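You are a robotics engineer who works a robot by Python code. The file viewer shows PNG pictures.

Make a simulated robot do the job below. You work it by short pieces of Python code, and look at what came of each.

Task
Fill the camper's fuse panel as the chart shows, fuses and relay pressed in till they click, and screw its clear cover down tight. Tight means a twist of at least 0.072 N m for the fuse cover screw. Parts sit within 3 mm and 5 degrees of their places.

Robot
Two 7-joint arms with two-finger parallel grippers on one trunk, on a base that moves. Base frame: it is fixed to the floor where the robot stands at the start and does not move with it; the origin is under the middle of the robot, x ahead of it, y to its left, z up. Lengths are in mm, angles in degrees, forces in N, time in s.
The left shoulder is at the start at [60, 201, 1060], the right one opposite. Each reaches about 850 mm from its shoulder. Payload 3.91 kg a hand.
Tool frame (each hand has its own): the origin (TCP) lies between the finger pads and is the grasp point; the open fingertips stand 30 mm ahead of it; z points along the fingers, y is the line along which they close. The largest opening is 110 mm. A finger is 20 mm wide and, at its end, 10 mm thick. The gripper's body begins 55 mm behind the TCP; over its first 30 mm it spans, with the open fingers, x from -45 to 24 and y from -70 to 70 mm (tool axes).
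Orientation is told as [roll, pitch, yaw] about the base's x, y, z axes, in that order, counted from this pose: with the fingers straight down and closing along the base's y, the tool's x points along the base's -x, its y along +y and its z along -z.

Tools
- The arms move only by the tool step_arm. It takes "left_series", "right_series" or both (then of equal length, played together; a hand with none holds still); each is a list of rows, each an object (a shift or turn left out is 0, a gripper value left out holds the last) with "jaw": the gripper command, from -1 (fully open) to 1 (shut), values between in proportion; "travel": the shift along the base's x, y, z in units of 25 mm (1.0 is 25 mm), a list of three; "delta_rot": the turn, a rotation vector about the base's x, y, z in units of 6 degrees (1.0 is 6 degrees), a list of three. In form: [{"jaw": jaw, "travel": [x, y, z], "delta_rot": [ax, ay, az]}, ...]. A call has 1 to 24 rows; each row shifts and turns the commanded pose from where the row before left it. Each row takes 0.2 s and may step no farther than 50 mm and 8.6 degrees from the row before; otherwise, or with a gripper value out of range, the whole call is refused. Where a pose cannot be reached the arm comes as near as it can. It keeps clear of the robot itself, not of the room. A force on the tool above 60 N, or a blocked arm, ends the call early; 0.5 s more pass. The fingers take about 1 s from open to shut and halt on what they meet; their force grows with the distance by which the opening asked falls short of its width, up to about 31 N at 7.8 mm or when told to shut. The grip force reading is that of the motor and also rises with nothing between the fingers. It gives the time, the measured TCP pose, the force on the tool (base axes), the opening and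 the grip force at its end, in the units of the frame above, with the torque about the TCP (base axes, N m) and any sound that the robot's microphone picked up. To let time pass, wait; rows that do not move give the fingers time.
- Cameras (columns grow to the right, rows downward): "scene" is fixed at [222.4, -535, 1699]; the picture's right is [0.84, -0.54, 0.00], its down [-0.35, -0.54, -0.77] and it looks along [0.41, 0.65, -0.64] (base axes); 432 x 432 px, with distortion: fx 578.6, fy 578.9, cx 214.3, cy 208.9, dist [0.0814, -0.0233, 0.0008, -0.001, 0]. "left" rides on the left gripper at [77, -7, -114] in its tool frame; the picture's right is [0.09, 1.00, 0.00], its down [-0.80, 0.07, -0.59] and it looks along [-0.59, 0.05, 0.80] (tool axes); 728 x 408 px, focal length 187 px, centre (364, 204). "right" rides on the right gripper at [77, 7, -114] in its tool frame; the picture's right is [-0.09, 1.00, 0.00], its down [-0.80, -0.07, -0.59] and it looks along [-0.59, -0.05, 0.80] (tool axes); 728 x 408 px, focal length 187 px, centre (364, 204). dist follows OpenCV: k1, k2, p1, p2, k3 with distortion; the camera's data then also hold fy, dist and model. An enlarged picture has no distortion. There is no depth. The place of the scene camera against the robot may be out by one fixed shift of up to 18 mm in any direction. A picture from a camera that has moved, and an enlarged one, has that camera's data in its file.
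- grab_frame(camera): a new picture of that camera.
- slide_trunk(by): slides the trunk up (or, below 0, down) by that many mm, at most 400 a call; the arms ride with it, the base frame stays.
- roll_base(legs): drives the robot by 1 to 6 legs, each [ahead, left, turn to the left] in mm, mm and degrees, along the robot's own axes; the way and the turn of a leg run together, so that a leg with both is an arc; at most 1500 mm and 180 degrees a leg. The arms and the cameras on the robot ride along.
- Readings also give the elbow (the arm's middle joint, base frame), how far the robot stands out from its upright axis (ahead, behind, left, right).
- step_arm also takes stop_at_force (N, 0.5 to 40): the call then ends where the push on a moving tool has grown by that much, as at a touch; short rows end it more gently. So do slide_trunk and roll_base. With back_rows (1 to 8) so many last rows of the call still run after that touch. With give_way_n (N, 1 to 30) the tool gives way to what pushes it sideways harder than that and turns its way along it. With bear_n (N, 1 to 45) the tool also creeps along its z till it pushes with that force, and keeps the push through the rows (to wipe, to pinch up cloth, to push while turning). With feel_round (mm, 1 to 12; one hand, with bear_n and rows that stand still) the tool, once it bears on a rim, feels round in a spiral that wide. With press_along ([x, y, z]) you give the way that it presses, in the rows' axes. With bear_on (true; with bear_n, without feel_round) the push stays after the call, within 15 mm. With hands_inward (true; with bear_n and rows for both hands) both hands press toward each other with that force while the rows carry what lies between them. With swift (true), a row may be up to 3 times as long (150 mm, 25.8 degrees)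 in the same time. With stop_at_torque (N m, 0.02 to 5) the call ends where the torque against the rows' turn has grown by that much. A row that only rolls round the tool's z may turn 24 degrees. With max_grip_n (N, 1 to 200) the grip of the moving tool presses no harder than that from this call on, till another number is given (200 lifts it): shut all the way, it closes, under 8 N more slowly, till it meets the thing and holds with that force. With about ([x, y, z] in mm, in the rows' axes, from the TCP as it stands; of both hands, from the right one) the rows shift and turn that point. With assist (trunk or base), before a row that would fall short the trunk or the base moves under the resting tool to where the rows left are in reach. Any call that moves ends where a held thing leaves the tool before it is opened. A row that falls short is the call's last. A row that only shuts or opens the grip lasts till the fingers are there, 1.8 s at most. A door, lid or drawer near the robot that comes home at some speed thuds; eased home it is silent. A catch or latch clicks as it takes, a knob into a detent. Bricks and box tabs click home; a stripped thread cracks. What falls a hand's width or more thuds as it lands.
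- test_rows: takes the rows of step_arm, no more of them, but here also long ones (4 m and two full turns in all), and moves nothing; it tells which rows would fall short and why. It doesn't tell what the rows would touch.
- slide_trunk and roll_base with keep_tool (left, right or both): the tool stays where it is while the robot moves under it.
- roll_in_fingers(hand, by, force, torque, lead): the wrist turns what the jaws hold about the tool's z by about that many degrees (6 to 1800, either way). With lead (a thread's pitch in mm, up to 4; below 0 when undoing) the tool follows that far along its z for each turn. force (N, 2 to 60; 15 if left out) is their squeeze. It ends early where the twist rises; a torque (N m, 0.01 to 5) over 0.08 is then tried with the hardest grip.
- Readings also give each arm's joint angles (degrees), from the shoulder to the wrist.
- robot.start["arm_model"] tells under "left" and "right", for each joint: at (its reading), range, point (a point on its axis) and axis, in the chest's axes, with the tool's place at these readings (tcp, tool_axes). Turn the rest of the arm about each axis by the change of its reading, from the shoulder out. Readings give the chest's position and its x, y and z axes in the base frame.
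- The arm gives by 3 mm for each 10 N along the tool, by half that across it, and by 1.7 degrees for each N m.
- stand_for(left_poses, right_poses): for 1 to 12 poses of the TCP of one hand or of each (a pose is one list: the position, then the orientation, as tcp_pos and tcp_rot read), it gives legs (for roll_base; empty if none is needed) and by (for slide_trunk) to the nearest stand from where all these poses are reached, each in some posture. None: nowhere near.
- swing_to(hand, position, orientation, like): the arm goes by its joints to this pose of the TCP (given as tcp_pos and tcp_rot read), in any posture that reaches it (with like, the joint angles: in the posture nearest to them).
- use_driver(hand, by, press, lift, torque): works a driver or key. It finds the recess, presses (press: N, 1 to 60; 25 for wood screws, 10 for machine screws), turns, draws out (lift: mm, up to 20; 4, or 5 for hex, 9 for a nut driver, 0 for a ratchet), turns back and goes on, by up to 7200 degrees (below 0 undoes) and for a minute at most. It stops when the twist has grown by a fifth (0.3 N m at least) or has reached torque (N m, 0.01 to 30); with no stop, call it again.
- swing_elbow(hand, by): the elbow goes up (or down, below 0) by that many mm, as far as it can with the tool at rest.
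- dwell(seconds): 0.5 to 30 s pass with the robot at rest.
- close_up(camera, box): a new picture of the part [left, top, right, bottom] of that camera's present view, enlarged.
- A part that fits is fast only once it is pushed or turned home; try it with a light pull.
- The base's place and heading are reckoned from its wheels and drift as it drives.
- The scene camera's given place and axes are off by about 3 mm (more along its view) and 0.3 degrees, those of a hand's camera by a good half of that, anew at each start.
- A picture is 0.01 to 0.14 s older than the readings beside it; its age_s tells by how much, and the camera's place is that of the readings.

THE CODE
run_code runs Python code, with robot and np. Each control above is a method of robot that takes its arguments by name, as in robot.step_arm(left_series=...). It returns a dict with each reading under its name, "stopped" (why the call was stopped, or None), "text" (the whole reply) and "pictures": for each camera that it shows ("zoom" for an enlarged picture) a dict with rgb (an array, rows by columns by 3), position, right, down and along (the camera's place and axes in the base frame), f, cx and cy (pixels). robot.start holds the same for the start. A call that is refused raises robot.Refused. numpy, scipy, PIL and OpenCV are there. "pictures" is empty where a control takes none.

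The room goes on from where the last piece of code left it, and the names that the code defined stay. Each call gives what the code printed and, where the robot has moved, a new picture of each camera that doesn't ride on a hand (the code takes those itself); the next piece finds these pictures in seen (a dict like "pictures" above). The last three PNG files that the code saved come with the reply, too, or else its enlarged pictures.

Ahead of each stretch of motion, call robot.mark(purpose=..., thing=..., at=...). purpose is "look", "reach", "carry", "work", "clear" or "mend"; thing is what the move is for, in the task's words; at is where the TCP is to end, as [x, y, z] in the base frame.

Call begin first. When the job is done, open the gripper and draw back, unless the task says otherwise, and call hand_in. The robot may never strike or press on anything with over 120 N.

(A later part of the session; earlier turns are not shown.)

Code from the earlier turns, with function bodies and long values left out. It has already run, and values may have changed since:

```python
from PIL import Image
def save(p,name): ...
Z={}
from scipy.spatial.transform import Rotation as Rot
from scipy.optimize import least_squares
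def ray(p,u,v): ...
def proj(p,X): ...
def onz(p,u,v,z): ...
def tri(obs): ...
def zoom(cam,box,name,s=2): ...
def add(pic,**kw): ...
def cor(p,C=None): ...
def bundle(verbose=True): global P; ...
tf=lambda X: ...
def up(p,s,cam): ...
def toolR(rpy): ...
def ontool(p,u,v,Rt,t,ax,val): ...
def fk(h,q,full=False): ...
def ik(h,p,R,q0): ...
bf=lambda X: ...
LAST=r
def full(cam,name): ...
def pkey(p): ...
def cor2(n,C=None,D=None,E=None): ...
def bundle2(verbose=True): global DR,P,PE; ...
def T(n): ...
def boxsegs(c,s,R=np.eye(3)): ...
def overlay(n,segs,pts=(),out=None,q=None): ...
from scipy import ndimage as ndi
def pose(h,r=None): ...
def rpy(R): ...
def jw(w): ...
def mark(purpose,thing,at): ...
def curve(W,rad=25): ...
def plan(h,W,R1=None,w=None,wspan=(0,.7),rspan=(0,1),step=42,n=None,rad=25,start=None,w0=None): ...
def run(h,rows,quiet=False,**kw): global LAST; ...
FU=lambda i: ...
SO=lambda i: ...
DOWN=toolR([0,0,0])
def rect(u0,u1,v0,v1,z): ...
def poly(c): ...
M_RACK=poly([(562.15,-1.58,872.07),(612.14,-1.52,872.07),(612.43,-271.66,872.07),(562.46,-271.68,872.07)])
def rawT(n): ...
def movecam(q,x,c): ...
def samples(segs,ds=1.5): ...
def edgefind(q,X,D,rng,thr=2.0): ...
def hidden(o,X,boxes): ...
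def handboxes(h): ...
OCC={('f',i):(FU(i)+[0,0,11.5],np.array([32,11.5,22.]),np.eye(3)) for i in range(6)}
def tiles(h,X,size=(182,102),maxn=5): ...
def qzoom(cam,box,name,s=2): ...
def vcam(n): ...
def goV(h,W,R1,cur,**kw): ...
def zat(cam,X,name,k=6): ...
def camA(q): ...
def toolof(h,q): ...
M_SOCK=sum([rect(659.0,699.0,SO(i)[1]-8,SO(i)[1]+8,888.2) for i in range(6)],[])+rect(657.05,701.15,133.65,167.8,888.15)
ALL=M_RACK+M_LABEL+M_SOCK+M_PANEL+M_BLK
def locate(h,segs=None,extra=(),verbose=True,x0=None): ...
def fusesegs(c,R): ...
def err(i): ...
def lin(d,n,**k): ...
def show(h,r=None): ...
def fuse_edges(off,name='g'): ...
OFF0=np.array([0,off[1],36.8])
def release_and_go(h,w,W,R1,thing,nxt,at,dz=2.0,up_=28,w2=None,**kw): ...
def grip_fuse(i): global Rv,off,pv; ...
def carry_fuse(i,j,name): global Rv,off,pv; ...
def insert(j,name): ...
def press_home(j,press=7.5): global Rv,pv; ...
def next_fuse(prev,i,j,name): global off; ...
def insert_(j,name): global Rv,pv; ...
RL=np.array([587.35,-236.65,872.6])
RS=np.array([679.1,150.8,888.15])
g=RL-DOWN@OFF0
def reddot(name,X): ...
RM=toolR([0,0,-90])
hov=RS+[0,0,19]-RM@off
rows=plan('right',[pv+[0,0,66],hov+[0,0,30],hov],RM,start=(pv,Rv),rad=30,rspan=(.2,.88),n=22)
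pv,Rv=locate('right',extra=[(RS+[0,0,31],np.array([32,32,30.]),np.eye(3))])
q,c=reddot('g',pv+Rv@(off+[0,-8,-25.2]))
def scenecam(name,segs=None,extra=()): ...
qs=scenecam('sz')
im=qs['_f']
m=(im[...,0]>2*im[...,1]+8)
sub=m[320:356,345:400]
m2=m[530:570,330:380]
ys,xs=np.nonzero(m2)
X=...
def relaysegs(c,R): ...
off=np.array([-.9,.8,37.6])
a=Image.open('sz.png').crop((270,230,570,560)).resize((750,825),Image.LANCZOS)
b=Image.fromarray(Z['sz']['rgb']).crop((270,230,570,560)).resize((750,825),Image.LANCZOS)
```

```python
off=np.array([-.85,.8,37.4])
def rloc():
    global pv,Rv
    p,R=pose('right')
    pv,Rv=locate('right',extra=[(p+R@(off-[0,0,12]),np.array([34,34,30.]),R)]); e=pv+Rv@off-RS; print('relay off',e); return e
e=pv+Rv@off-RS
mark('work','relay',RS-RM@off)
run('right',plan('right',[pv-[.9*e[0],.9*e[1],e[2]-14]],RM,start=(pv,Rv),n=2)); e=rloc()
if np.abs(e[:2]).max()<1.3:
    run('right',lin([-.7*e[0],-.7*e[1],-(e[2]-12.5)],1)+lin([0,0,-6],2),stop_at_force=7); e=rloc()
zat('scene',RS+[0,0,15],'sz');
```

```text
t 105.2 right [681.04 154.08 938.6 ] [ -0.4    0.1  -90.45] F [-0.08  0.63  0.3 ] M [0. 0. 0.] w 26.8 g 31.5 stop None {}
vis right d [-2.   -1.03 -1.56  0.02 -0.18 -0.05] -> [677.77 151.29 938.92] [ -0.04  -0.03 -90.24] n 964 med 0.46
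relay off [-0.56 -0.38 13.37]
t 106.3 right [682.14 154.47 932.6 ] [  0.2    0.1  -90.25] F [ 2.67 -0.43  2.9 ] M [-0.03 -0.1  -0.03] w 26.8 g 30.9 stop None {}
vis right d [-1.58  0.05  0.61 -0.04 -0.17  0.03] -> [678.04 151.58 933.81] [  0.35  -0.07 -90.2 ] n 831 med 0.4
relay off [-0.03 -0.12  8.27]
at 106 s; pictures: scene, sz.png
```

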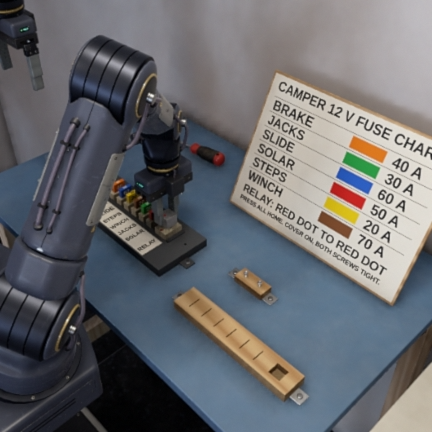

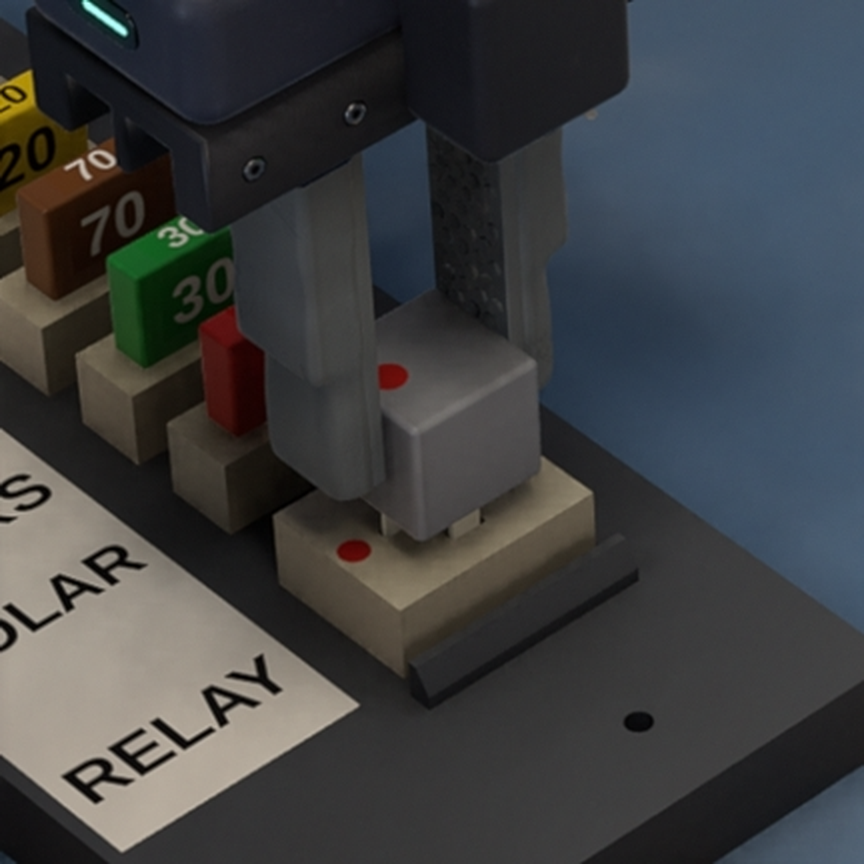

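```python
run('right',lin([0,0,-(e[2]+8.5)],6),stop_at_force=32); heard=LAST.get('heard'); F=LAST['right_wrist_force'][2]; e=rloc()
if heard and not LAST['stopped']:
    run('right',lin([0,0,F*.4+1.8],3)+[{},{}]); e=rloc()
zat('scene',RS+[0,0,15],'sz');
```

```text
t 107.8 right [682.65 154.47 924.7 ] [  0.    -0.2  -90.45] F [-3.67 -1.51 26.3 ] M [-0.27  0.03 -0.05] w 26.8 g 31.4 stop None {'heard': 'snap'}
vis right d [-2.73 -0.28 -0.06 -0.03 -0.18  0.02] -> [678.21 151.89 926.33] [  0.29  -0.42 -90.23] n 698 med 0.43
relay off [ 0.09 -0.04  0.79]
t 108.8 right [682.73 154.36 924.7 ] [  0.    -0.1  -90.35] F [ 0.78 -1.18 -4.4 ] M [-0.09 -0.09  0.  ] w 26.8 g 31.4 stop None {'left_mean force': [0.18, -0.31, 0.14], 'right_mean force': [0.84, -0.63, -3.3]}
vis right d [-1.8  -0.37  0.55 -0.02 -0.17 -0.02] -> [678.29 151.72 926.38] [  0.15  -0.2  -90.18] n 706 med 0.43
relay off [ 0.08 -0.07  0.83]
at 109 s; pictures: scene, sz.png
```

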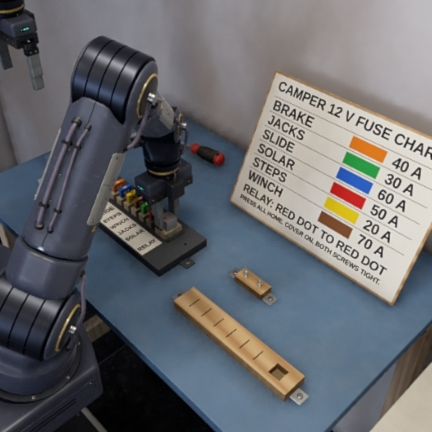

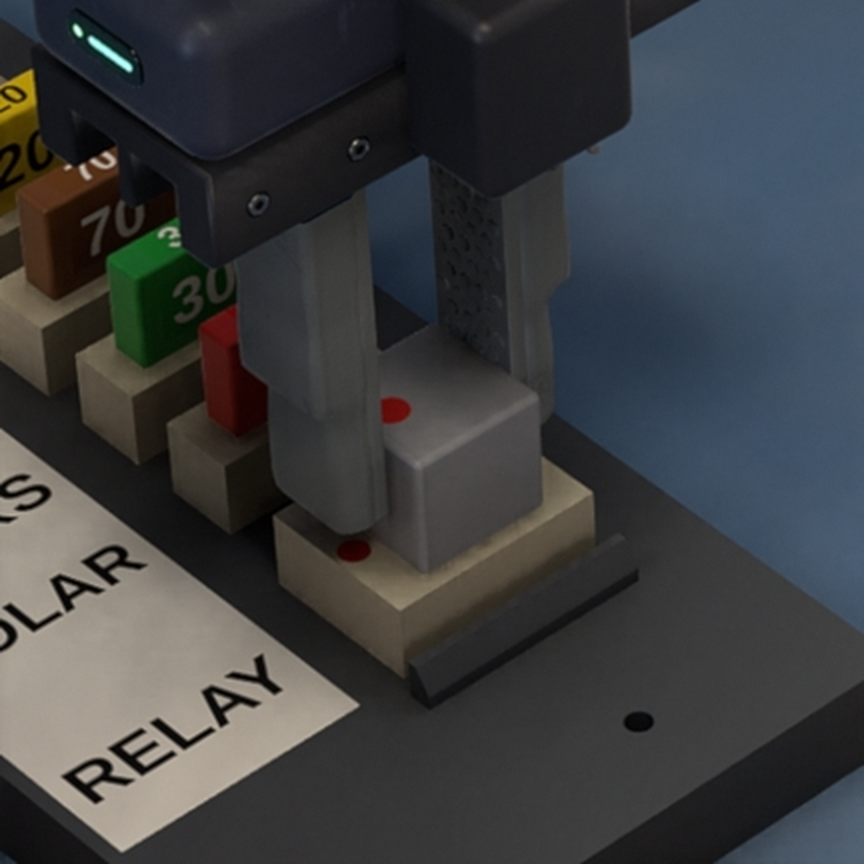

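```python
OCC['relay']=(RS+[0,0,13.5],np.array([31,31,26.]),np.eye(3))
pl,Rl=locate('left')
zat('left',np.array([625,508,870]),'c1'); zat('left',np.array([835,512,870]),'c2'); zat('scene',np.array([850,512,870]),'c3');
```

```text
vis left d [ 0.09  0.04 -0.24 -0.23  0.19 -0.01] -> [ 592.03  475.4  1162.68] [ 0.17  0.26 -0.07] n 1228 med 0.37
at 109 s; pictures: c1.png, c2.png, c3.png
```

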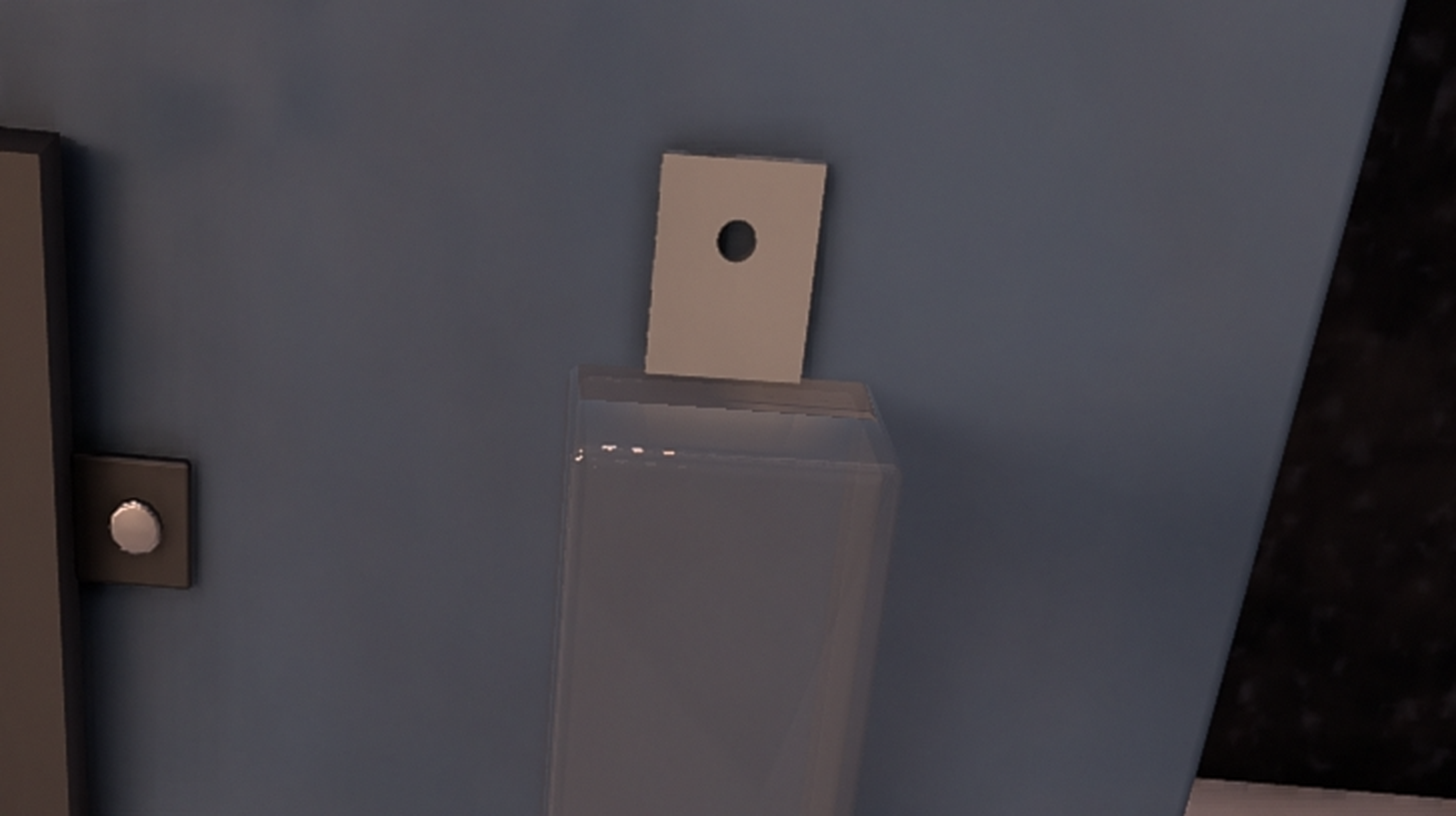

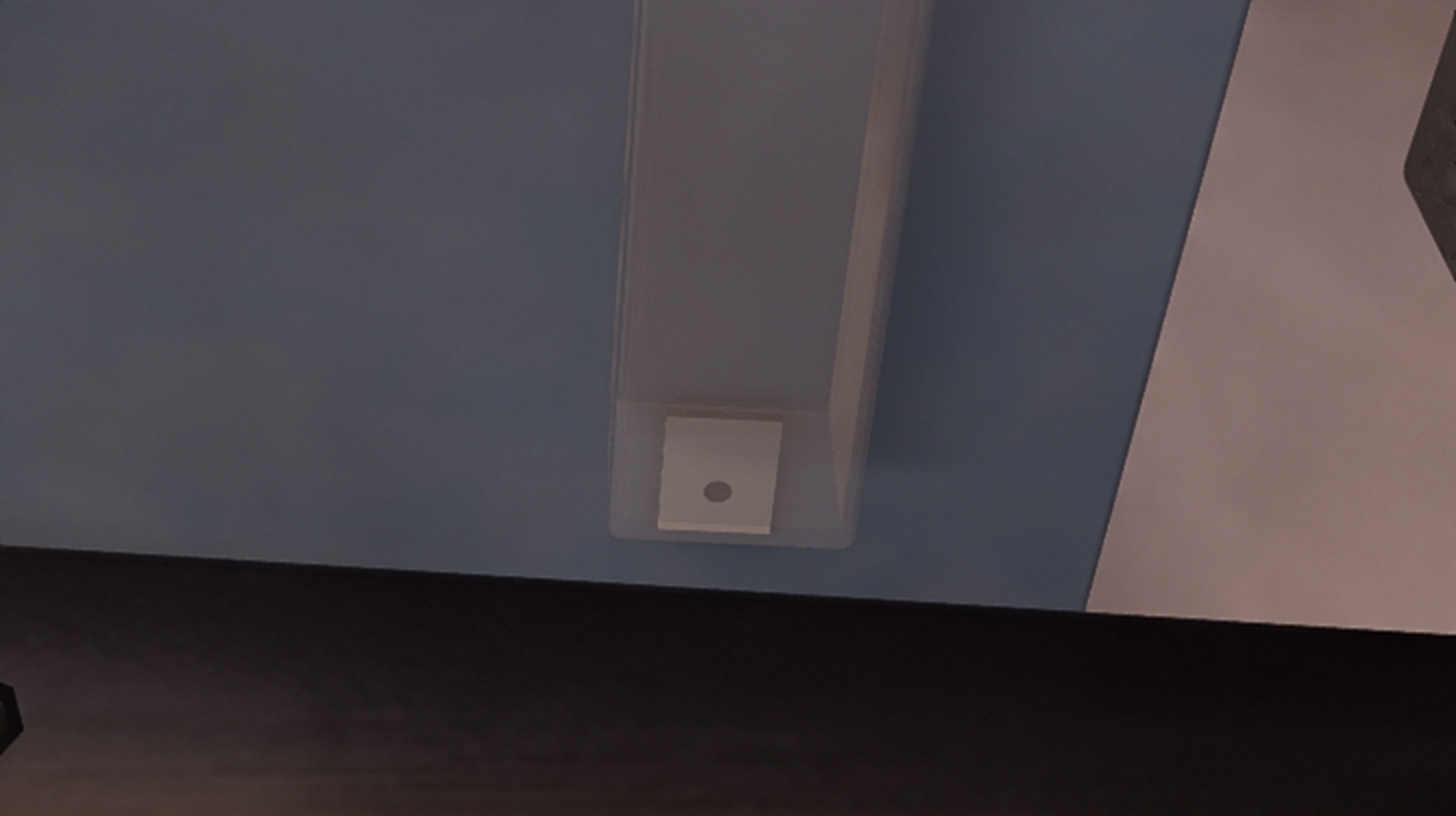

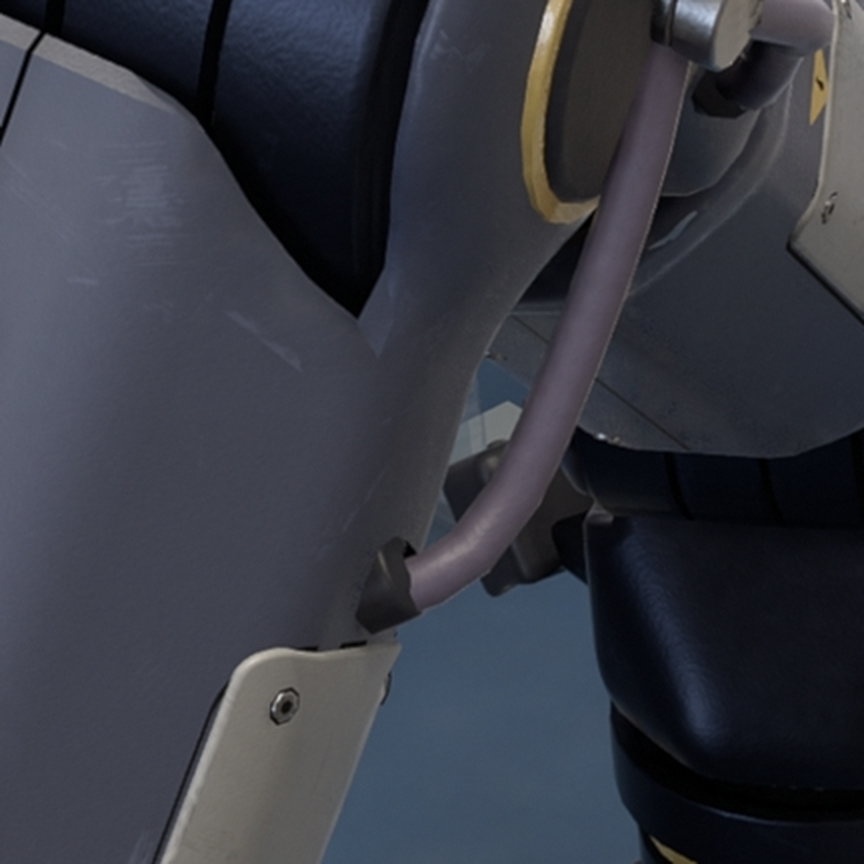

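```python
c1,c2,cs=vcam('c1'),vcam('c2'),T('cover')
print(tri([(c1,736.5,241),(cs,112,578)]),tri([(c2,718,491.5),(cs,752,261)]))
for z in(855,856):
    a,b=onz(c1,736.5,241,z),onz(c2,718,491.5,z); print(a,b,np.linalg.norm(a-b),np.degrees(np.arctan2(*(b-a)[1::-1])))
print('tab1',[onz(c1,*uv,856) for uv in[(664,154),(827,163),(800,383),(645,373)]],'hole d',np.linalg.norm(onz(c1,717,241,856)-onz(c1,756.5,241,856)))
print('tab2',[onz(c2,*uv,856) for uv in[(666,416),(783,422),(770,534),(658,529)]])
print('bot',[onz(c1,*uv,852) for uv in[(570,366),(870,383)]])
print('top',tri([(c2,609,539),(cs,739,207)]),tri([(c2,853,549),(cs,642,149)]),tri([(c1,903,466),(cs,105,405)]))
s2=T('s_p2'); la=T('l1_a'); rc=T('r1_c')
print('ridgeB',[onz(s2,*uv,872) for uv in[(333,457),(542,326),(314,441)]],tri([(s2,314,407),(rc,430,301)]),tri([(s2,322,416),(rc,415,298)]),tri([(s2,333,444),(rc,372,294)]),tri([(s2,333,457),(rc,355,293)]))
print('ridgeA',[onz(la,*uv,872) for uv in[(1139,440),(1158,630),(1117,438)]])
```

```text
(array([598.22, 506.31, 856.38]), [0.32, 0.32]) (array([869.44, 512.47, 856.29]), [0.21, 0.21])
[598.81 506.34 855.  ] [870.25 512.6  855.  ] 271.51609101750483 1.3199419198290996
[598.61 506.25 856.  ] [869.41 512.49 856.  ] 270.8748052071763 1.3199419198291085
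tab1 [array([586.01, 492.1 , 856.  ]), array([584.97, 520.04, 856.  ]), array([621.22, 520.82, 856.  ]), array([621.94, 492.75, 856.  ])] hole d 6.886363823895572
tab2 [array([846.88, 497.65, 856.  ]), array([846.29, 525.9 , 856.  ]), array([882.13, 526.86, 856.  ]), array([882.89, 498.78, 856.  ])]
bot [array([622.93, 479.29, 852.  ]), array([621.11, 534.03, 852.  ])]
top (array([847.27, 484.83, 901.53]), [0.13, 0.13]) (array([845.6 , 539.64, 901.76]), [0.34, 0.34]) (array([621.55, 534.18, 900.54]), [0.0, 0.0])
ridgeB [array([655.2 , 124.93, 872.  ]), array([703.36, 125.12, 872.  ]), array([655.44, 130.26, 872.  ])] (array([655.05, 129.05, 881.02]), [0.01, 0.01]) (array([654.27, 125.98, 881.52]), [0.02, 0.02]) (array([654.42, 123.65, 876.44]), [0.01, 0.01]) (array([655.16, 124.88, 872.06]), [0.01, 0.01])
ridgeA [array([655.36, 342.88, 872.  ]), array([703.69, 342.28, 872.  ]), array([655.34, 337.74, 872.  ])]
at 109 s; pictures: none, as the robot has not moved
```

```python
CV=np.array([733.9,509.4,852.1]); CY=1.31
SA=np.array([707.6,-48.2,878.0]); SB=np.array([707.6,-84.3,878.0])
def both(rl,rr,**kw):
    global LAST
    n=max(len(rl),len(rr)); rl=rl+[{}]*(n-len(rl)); rr=rr+[{}]*(n-len(rr))
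    LAST=robot.step_arm(left_series=rl,right_series=rr,**kw); show('left'); show('right')
mark('clear','relay',pv+[0,0,40])
run('right',[{'jaw':jw(38)}],quiet=True)
RC=toolR([0,0,CY])
rr=plan('right',[pv+[0,0,60],SA+[0,0,100]],RM,start=(pv+[0,0,1],Rv),w=20,wspan=(.5,.9),n=13)
rl=plan('left',[CV+[0,0,150],CV+[0,0,92]],RC,start=(pl,Rl),w=76,n=13)
mark('reach','fuse cover',CV+[0,0,54])
both(rl,rr)
pl,Rl=locate('left')
full('left','lf'); qzoom('left',[273,120,455,222],'g')
def coversegs(c,yaw=None,R=None):
    R=Rot.from_euler('z',yaw,degrees=True).as_matrix() if R is None else R
    S=boxsegs(c+R@[0,0,25],np.array([226,55,50.]),R)
    for sg in(-1,1):
        S+=[(c+R@a,c+R@b) for a,b in rect(sg*113,sg*149,-14,14,4)]
        S+=poly([c+R@[sg*136+3.5*np.cos(t),3.5*np.sin(t),4] for t in np.linspace(0,2*np.pi,16,endpoint=False)])
    return S
overlay('g',coversegs(CV,CY),q=vcam('g')); overlay('lf',coversegs(CV,CY),q=vcam('lf'))
```

```text
t 114.4 left [731.5  508.59 945.6 ] [-0.3  -0.1   1.45] F [ 0.1   0.49 -0.1 ] M [-0.05  0.03  0.  ] w 76.2 g 0.0 stop None {}
t 114.4 right [710.22 -44.54 977.6 ] [ -0.5    0.4  -90.35] F [-1.31  0.06 -0.5 ] M [-0.01  0.02  0.03] w 19.7 g 0.0 stop None {}
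vis left d [ 1.16 -0.54  0.08 -0.21  0.28 -0.1 ] -> [731.98 507.72 944.12] [-0.22  0.09  1.15] n 576 med 0.43
at 114 s; pictures: scene, g.png, lf.png
```

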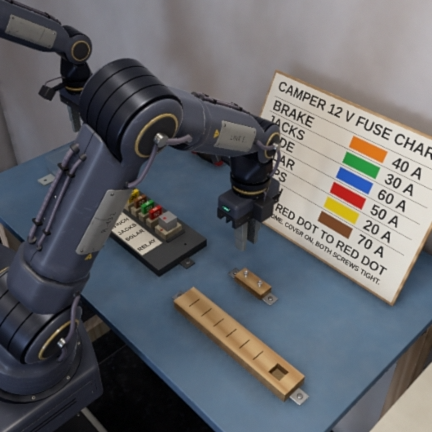

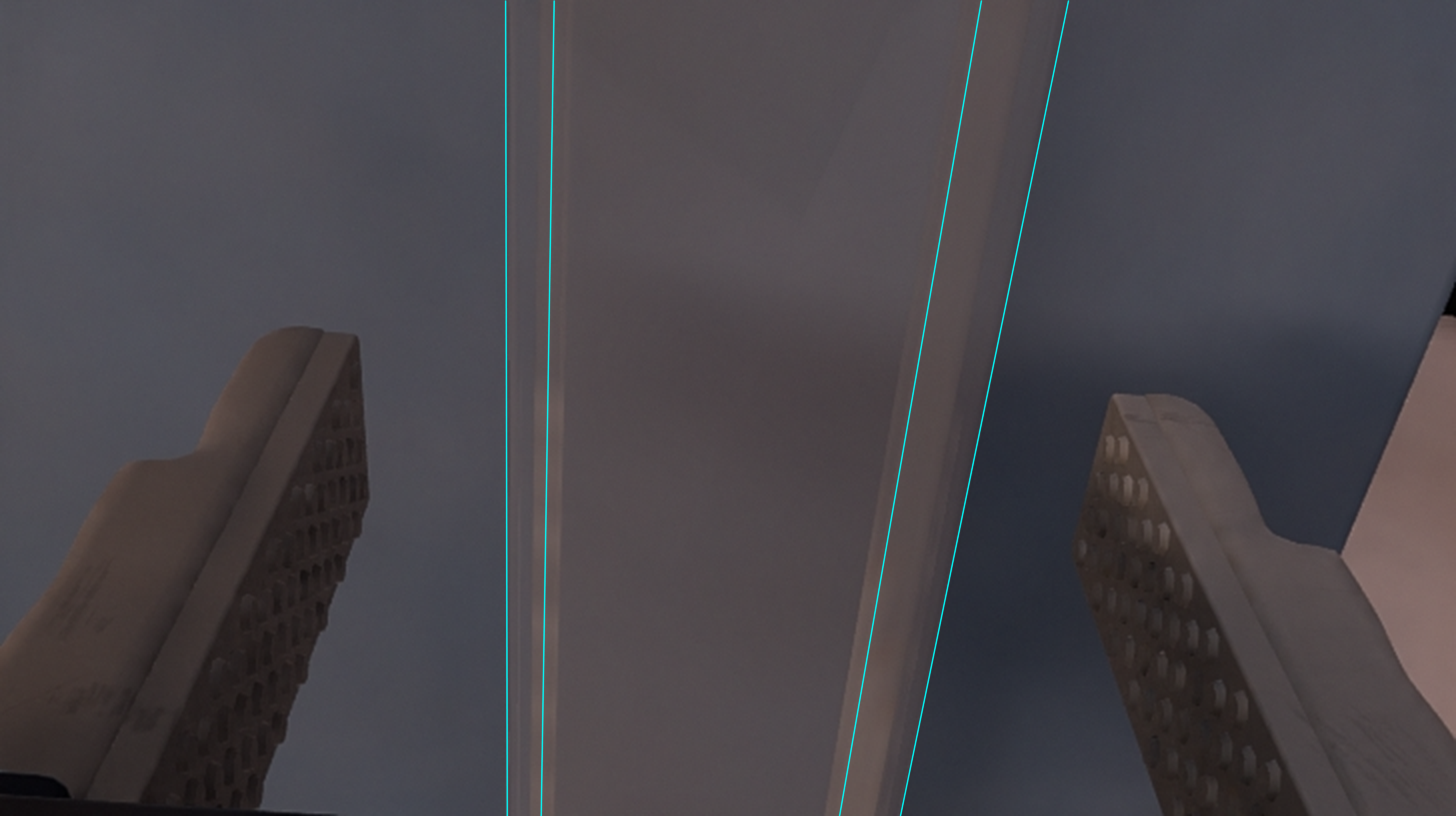

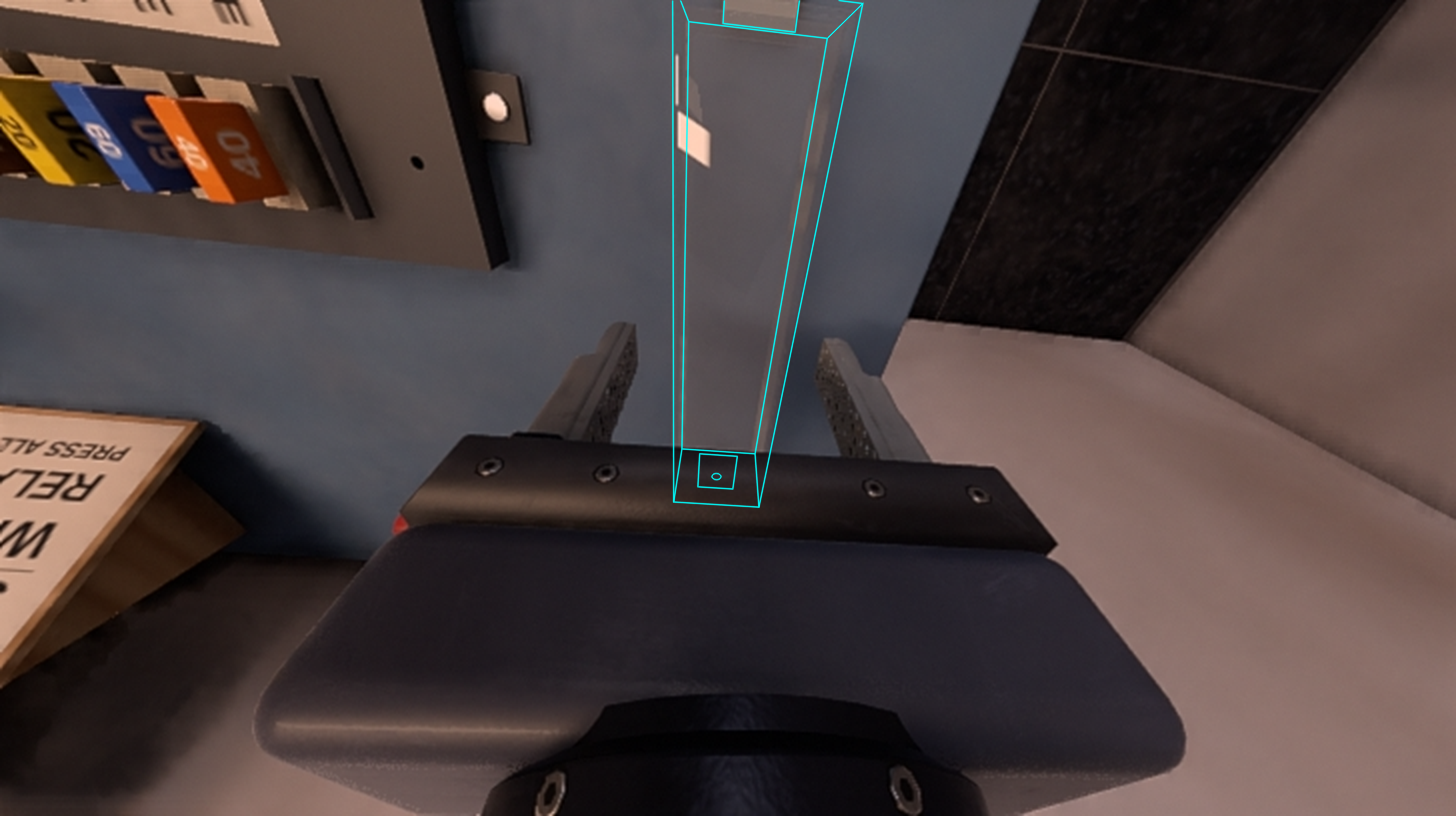

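```python
q=vcam('g'); a=[ontool(q,*uv,Rl,pl,2,31) for uv in[(358,336),(1113,394),(370,497),(1073,553)]]; print(a)
YL=np.mean([x[1] for x in a]); print(YL)
g=CV-RC@[-11,YL,54]
run('left',plan('left',[g],RC,start=(pl,Rl))+[{'jaw':1.0}])
pl,Rl=locate('left'); coff=Rl.T@(CV-pl); print(coff)
qzoom('left',[273,0,455,102],'g'); qzoom('left',[273,125,455,227],'g2')
overlay('g',coversegs(CV,CY),q=vcam('g')); overlay('g2',coversegs(CV,CY),q=vcam('g2'))
```

```text
[array([  9.92, -39.73,  31.  ]), array([10.47, 40.19, 31.  ]), array([ -9.35, -39.5 ,  31.  ]), array([-9.53, 40.42, 31.  ])]
0.34434367750054307
t 116.7 left [722.46 508.77 908.1 ] [-0.   -0.3   1.95] F [ 0.57 -0.73  3.1 ] M [-0.04 -0.02 -0.01] w 55.2 g 31.2 stop None {}
vis left d [ 0.29  1.51  0.24 -0.38  0.21 -0.2 ] -> [723.17 509.74 906.88] [-0.07 -0.01  1.54] n 360 med 0.22
[-10.7   -0.56  54.78]
at 117 s; pictures: scene, g.png, g2.png
```

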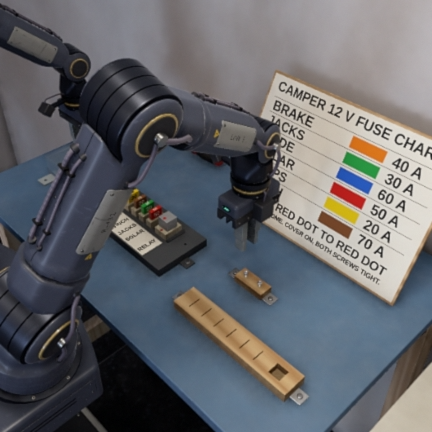

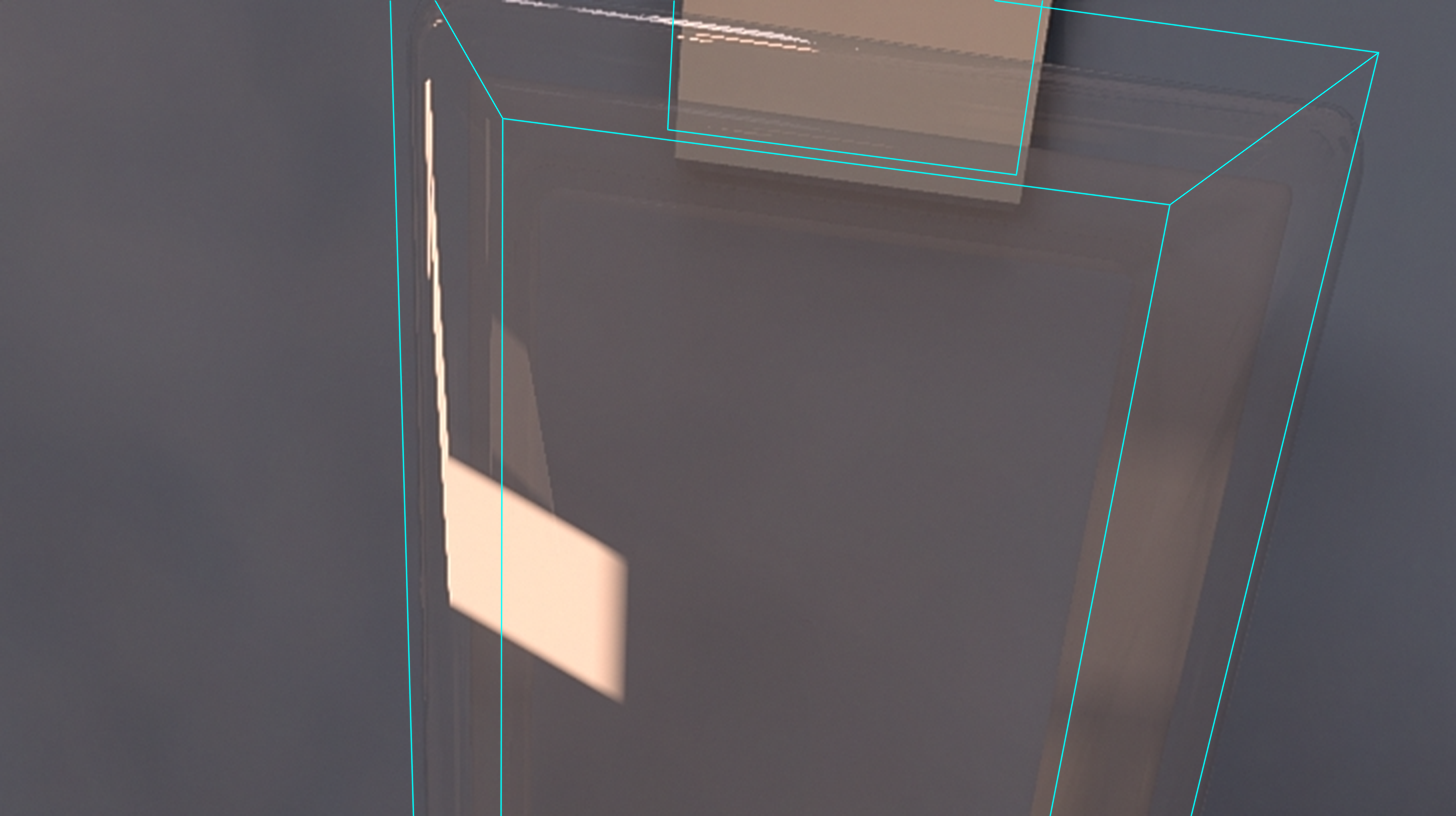

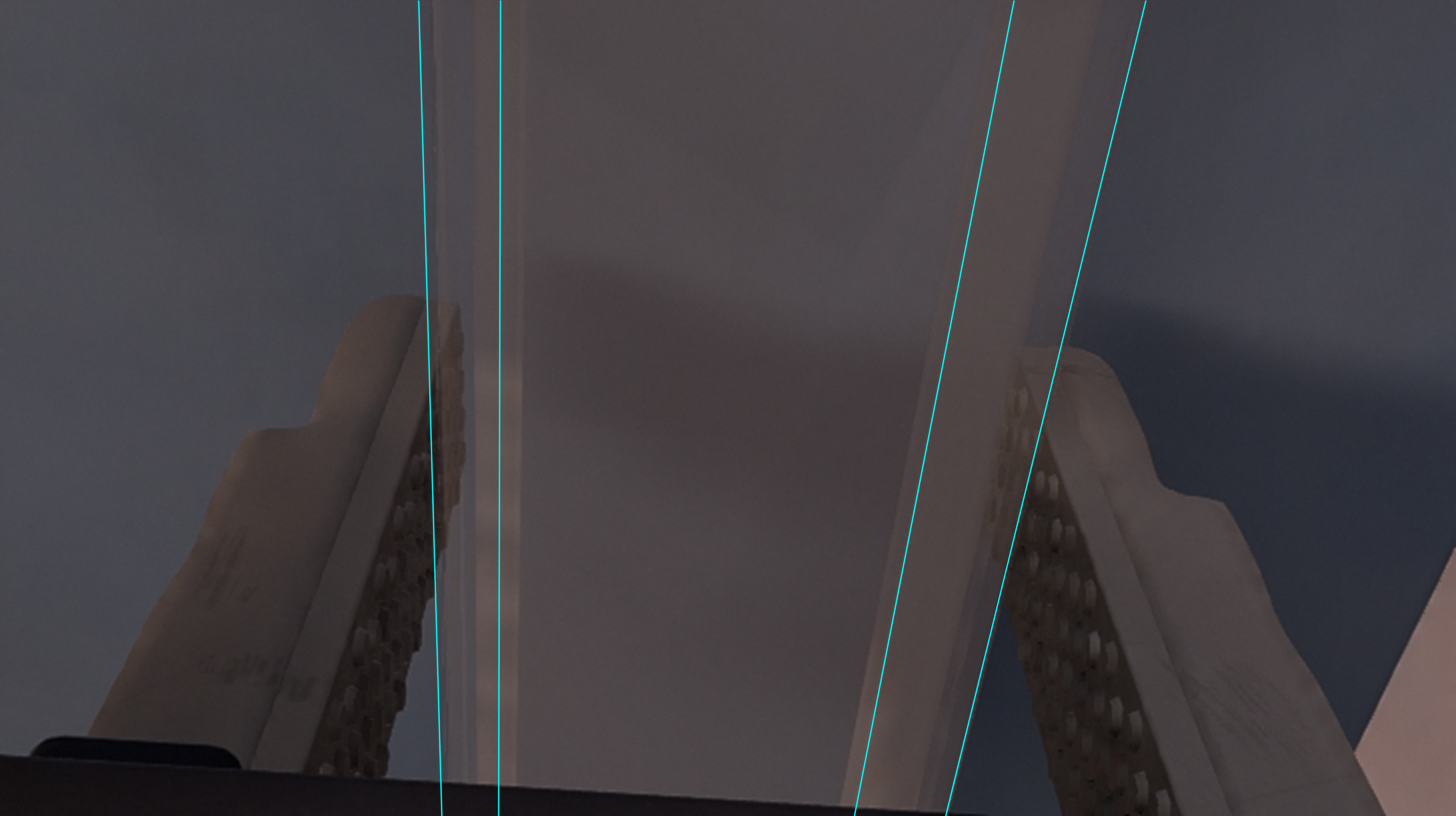

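```python
q=vcam('g'); a=[ontool(q,*uv,Rl,pl,2,coff[2]-4.2) for uv in[(676,158),(1020,204),(683,0),(1052,0)]]; print(a)
print('inner',[ontool(q,*uv,Rl,pl,2,coff[2]) for uv in[(540,197),(1130,265),(1033,812)]])
q2=vcam('g2'); print([ontool(q2,*uv,Rl,pl,2,coff[2]) for uv in[(527,0),(517,780),(843,800),(997,0)]])
coff=np.array([(a[0][0]+a[1][0])/2-113.1,(a[0][1]+a[1][1])/2,coff[2]]); print(coff)
PC=np.array([679.07,233.8,872.0])
hov=PC+[0,0,24]-RM@coff
mark('carry','fuse cover',PC-RM@coff)
rows=plan('left',[pl+[0,0,88],hov+[0,0,44],hov],RM,start=(pl,Rl),rad=30,rspan=(.15,.75),n=24)
print(len(rows),robot.test_rows(left_series=rows)['text'])
def simulate(rows,p,R):
    out=[]
    for r_ in rows:
        p=p+tf(r_.get('travel',[0,0,0]))*25; R=Rot.from_rotvec(np.radians(tf(r_.get('delta_rot',[0,0,0]))*6)).as_matrix()@R; out.append((p,R))
    return out
for p,R in simulate(rows,pl,Rl): print(p+R@coff,rpy(R)[2].round(),p+R@(coff-[149,0,0]))
```

```text
[array([100.75, -13.3 ,  50.58]), array([100.54,  14.55,  50.58]), array([109.46, -13.35,  50.58]), array([111.95,  14.67,  50.58])]
inner [array([ 98.02, -24.5 ,  54.78]), array([98.24, 25.09, 54.78]), array([57.3 , 25.48, 54.78])]
[array([ 34.8 , -24.99,  54.78]), array([-78.36, -25.48,  54.78]), array([-77.98,  24.52,  54.78]), array([39.31, 25.37, 54.78])]
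[-12.45   0.63  54.78]
24 every row is in reach
[735.62 510.64 853.99] 2.0 [884.56 514.65 854.03]
[735.62 510.64 859.46] 2.0 [884.56 514.65 859.5 ]
[735.62 510.64 868.18] 2.0 [884.56 514.65 868.22]
[735.63 510.34 879.82] 0.0 [884.63 510.78 879.86]
[735.65 509.41 894.06] -4.0 [884.26 498.7  894.1 ]
[735.56 508.21 910.58] -9.0 [882.53 483.68 910.62]
[734.15 499.94 927.09] -16.0 [877.58 459.59 927.14]
[730.77 481.1  936.24] -23.0 [868.28 423.71 936.3 ]
[726.59 458.82 939.58] -30.0 [855.49 384.09 939.63]
[721.97 435.34 940.08] -38.0 [839.57 343.84 940.13]
[717.03 411.32 940.07] -46.0 [820.88 304.47 940.12]
[711.87 387.15 940.06] -54.0 [800.06 267.05 940.11]
[706.61 363.18 940.05] -61.0 [777.97 232.38 940.09]
[701.36 339.76 940.04] -69.0 [755.6  200.98 940.07]
[696.26 317.2  940.03] -75.0 [733.99 173.06 940.06]
[691.44 295.8  940.02] -81.0 [714.13 148.54 940.04]
[687.02 275.82 940.02] -86.0 [696.92 127.15 940.02]
[683.1  257.56 939.74] -90.0 [683.1  108.56 939.74]
[680.48 242.12 935.1 ] -90.0 [680.48  93.12 935.1 ]
[679.17 234.38 923.68] -90.0 [679.17  85.38 923.68]
[679.07 233.8  912.08] -90.0 [679.07  84.8  912.08]
[679.07 233.8  903.36] -90.0 [679.07  84.8  903.36]
[679.07 233.8  897.9 ] -90.0 [679.07  84.8  897.9 ]
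[679.07 233.8  896.  ] -90.0 [679.07  84.8  896.  ]
at 117 s; pictures: scene
```

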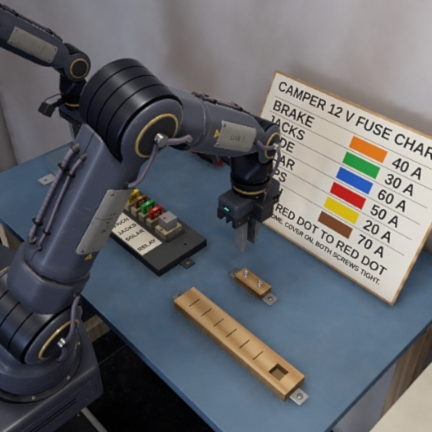

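```python
coff[1]=0.0; CR=Rot.from_euler('z',0.3,degrees=True).as_matrix()   # cover axes in the tool frame
RP=RM@CR.T
hov=PC+[0,0,24]-RP@coff
run('left',plan('left',[pl+[0,0,88],hov+[0,0,44],hov],RP,start=(pl,Rl),rad=30,rspan=(.15,.75),n=24))
def cloc():
    global pl,Rl
    pl,Rl=locate('left'); c=pl+Rl@coff; Rc=Rl@CR
    print('cover off',c-PC,'A',c+Rc@[136.1,0,0]-PC-[0,136.1,0],'B',c+Rc@[-136.1,0,0]-PC+[0,136.1,0]); return c,Rc@np.diag([1,-1,-1])
c,Rc=cloc()
RIDGE=rect(655.2,703.4,125,130,872)+rect(655.2,703.4,337.6,342.7,872)
qzoom('left',[273,0,455,102],'g'); qzoom('left',[273,125,455,227],'g2')
overlay('g',coversegs(c,R=Rc)+RIDGE+M_SOCK,q=vcam('g')); overlay('g2',coversegs(c,R=Rc)+M_SOCK,q=vcam('g2'))
zat('scene',np.array([679,110,890]),'sz'); overlay('sz',coversegs(c,R=Rc),q=scenecam('sz'))
```

```text
t 121.8 left [679.09 243.93 952.  ] [  0.2   -0.2  -89.65] F [ 0.1   0.49 -1.7 ] M [ 0.05  0.01 -0.01] w 55.2 g 31.2 stop None {}
vis left d [-3.79 -2.04  0.77  0.18 -0.43 -0.04] -> [675.56 241.4  951.56] [  0.73  -0.03 -89.88] n 864 med 0.37
cover off [-2.78 -4.88 24.79] A [-2.36 -4.88 24.72] B [-3.21 -4.88 24.85]
scene shift 0.21454885541106705 0.5760037552007731 327
at 122 s; pictures: scene, g.png, g2.png, sz.png
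```

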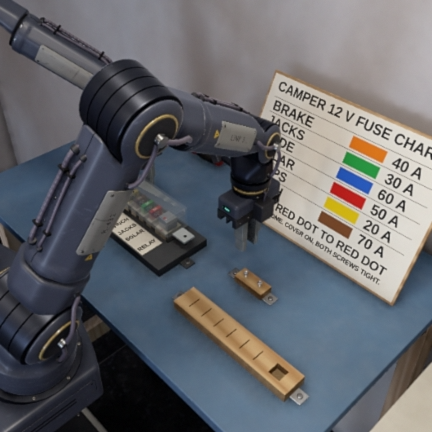

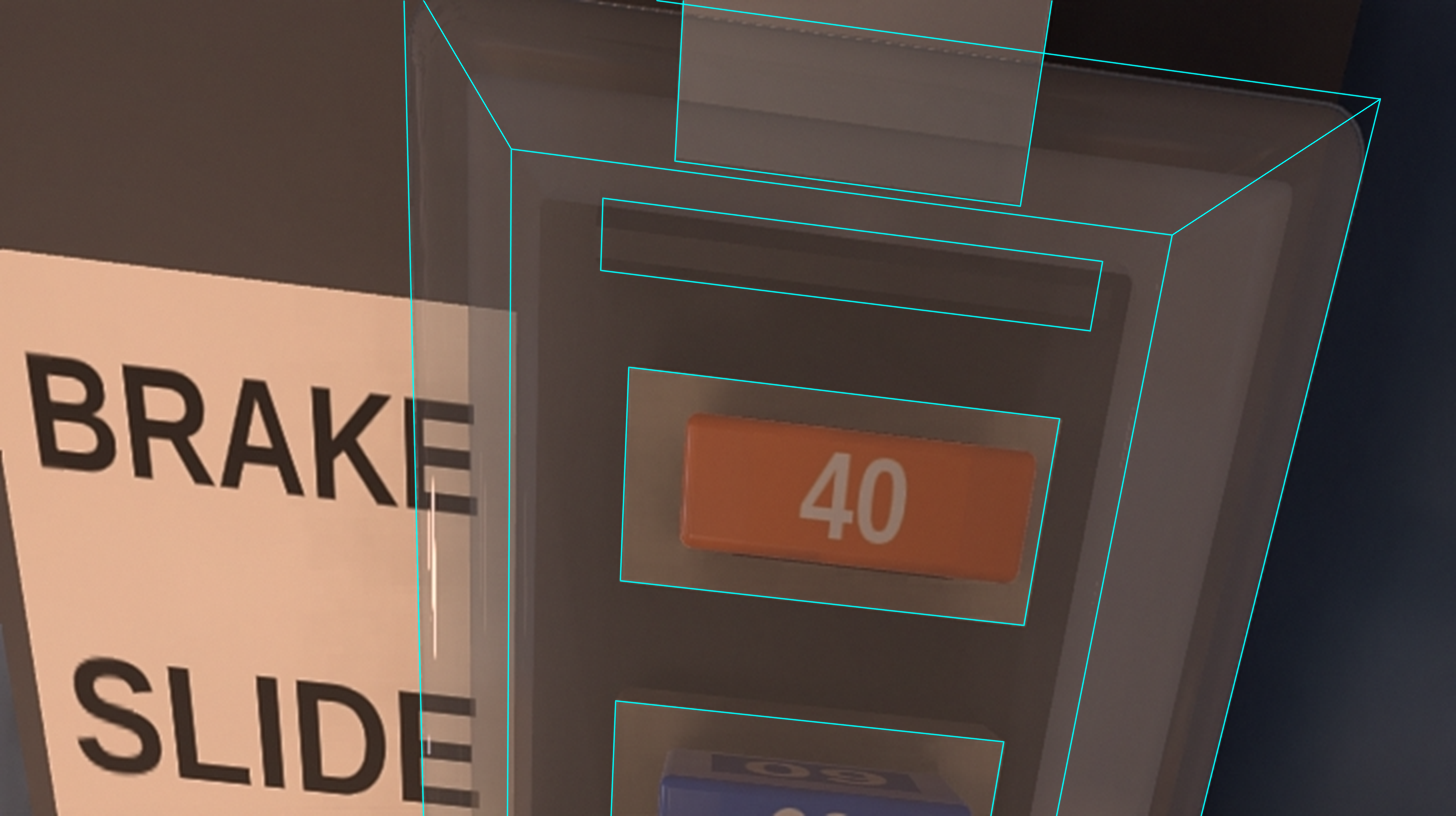

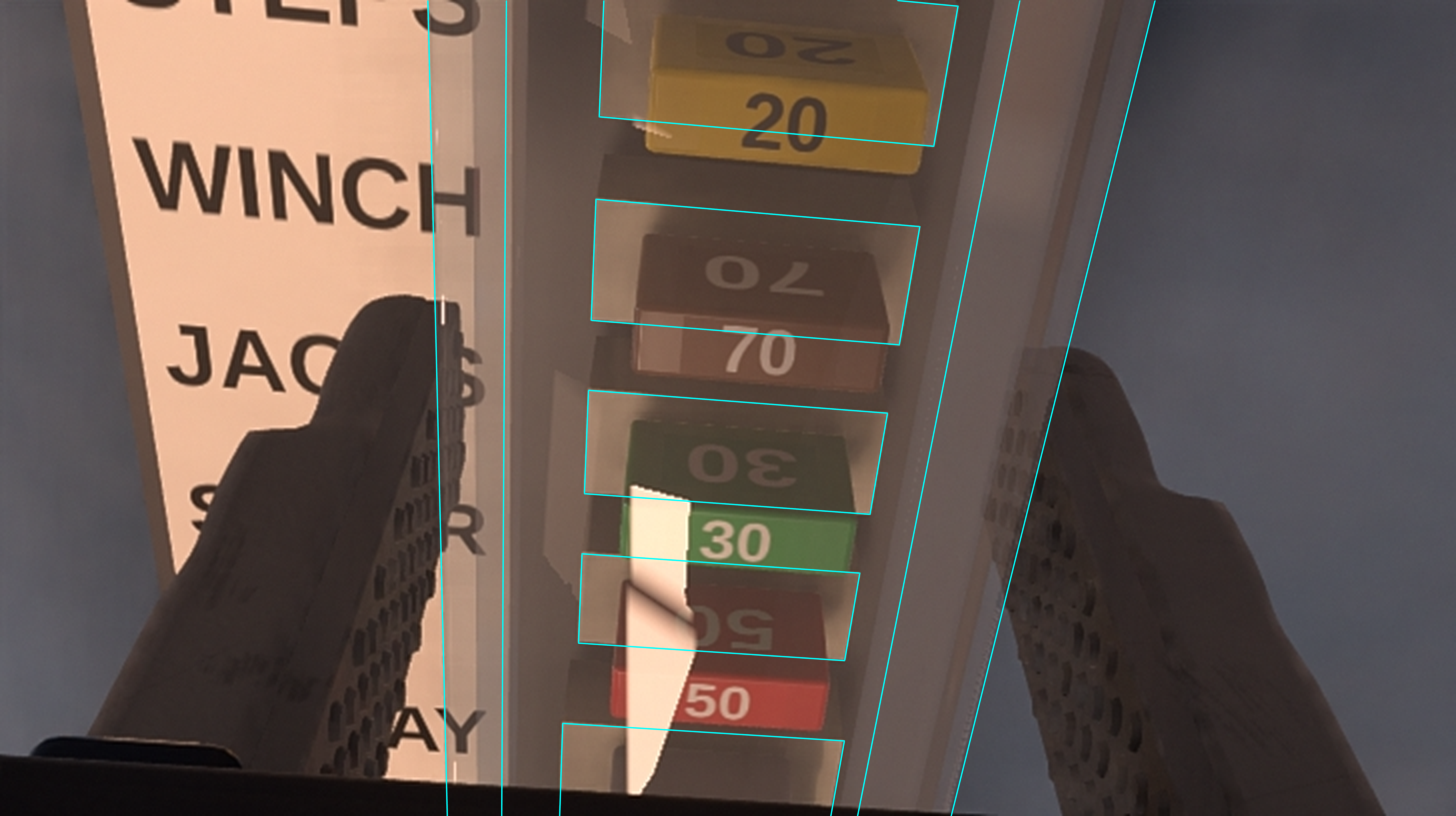

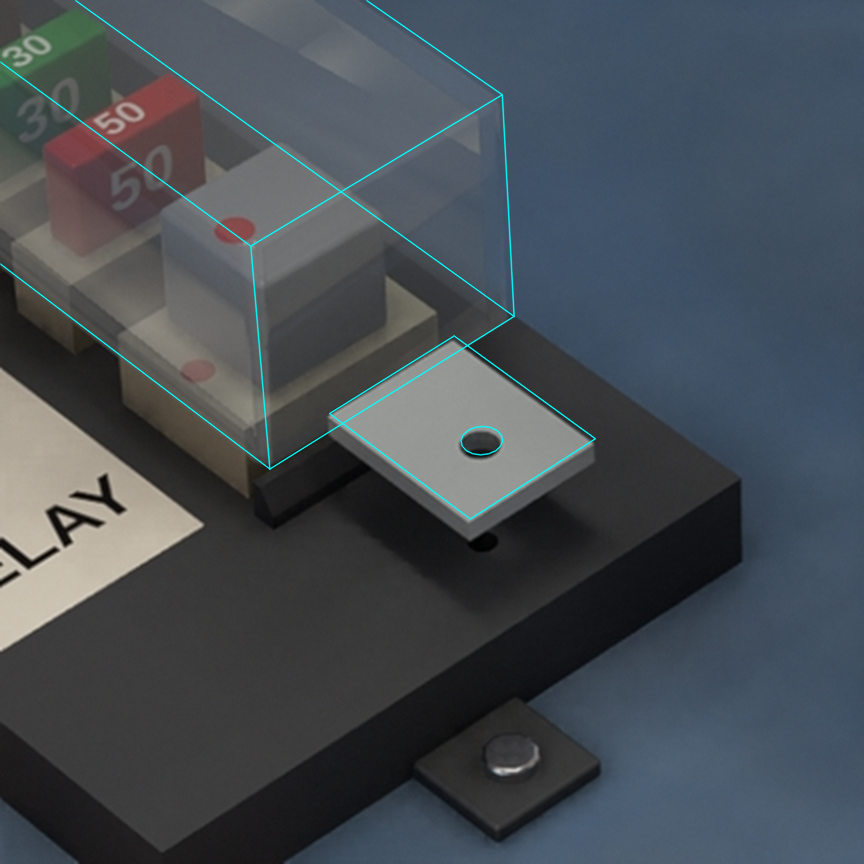

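```python
t1=PC+[0,0,20]-RP@coff; t2=PC+[0,0,12.5]-RP@coff
run('left',plan('left',[t1,t2],RP,start=(pl,Rl),n=4,rad=2,rspan=(0,.6)))
c,Rc=cloc()
zat('scene',np.array([679,110,890]),'sz'); overlay('sz',coversegs(c,R=Rc),q=scenecam('sz'))
qzoom('left',[273,0,455,102],'g'); overlay('g',coversegs(c,R=Rc)+RIDGE+M_SOCK,q=vcam('g'))
```

```text
t 123.1 left [682.97 249.06 939.8 ] [ -0.8   -0.3  -89.15] F [-0.55 -0.2  -1.9 ] M [-0.01 -0.02  0.01] w 55.2 g 30.6 stop None {}
vis left d [ 6.14 -0.52  1.05 -0.42  4.78 -0.11] -> [689.1  247.55 940.43] [ -5.18  -0.55 -89.37] n 671 med 0.94
cover off [ 5.23  0.72 14.  ] A [ 4.44  0.71 12.62] B [ 6.01  0.73 15.38]
scene shift 0.17861840810189733 0.6110647213775025 335
at 123 s; pictures: scene, sz.png, g.png
```

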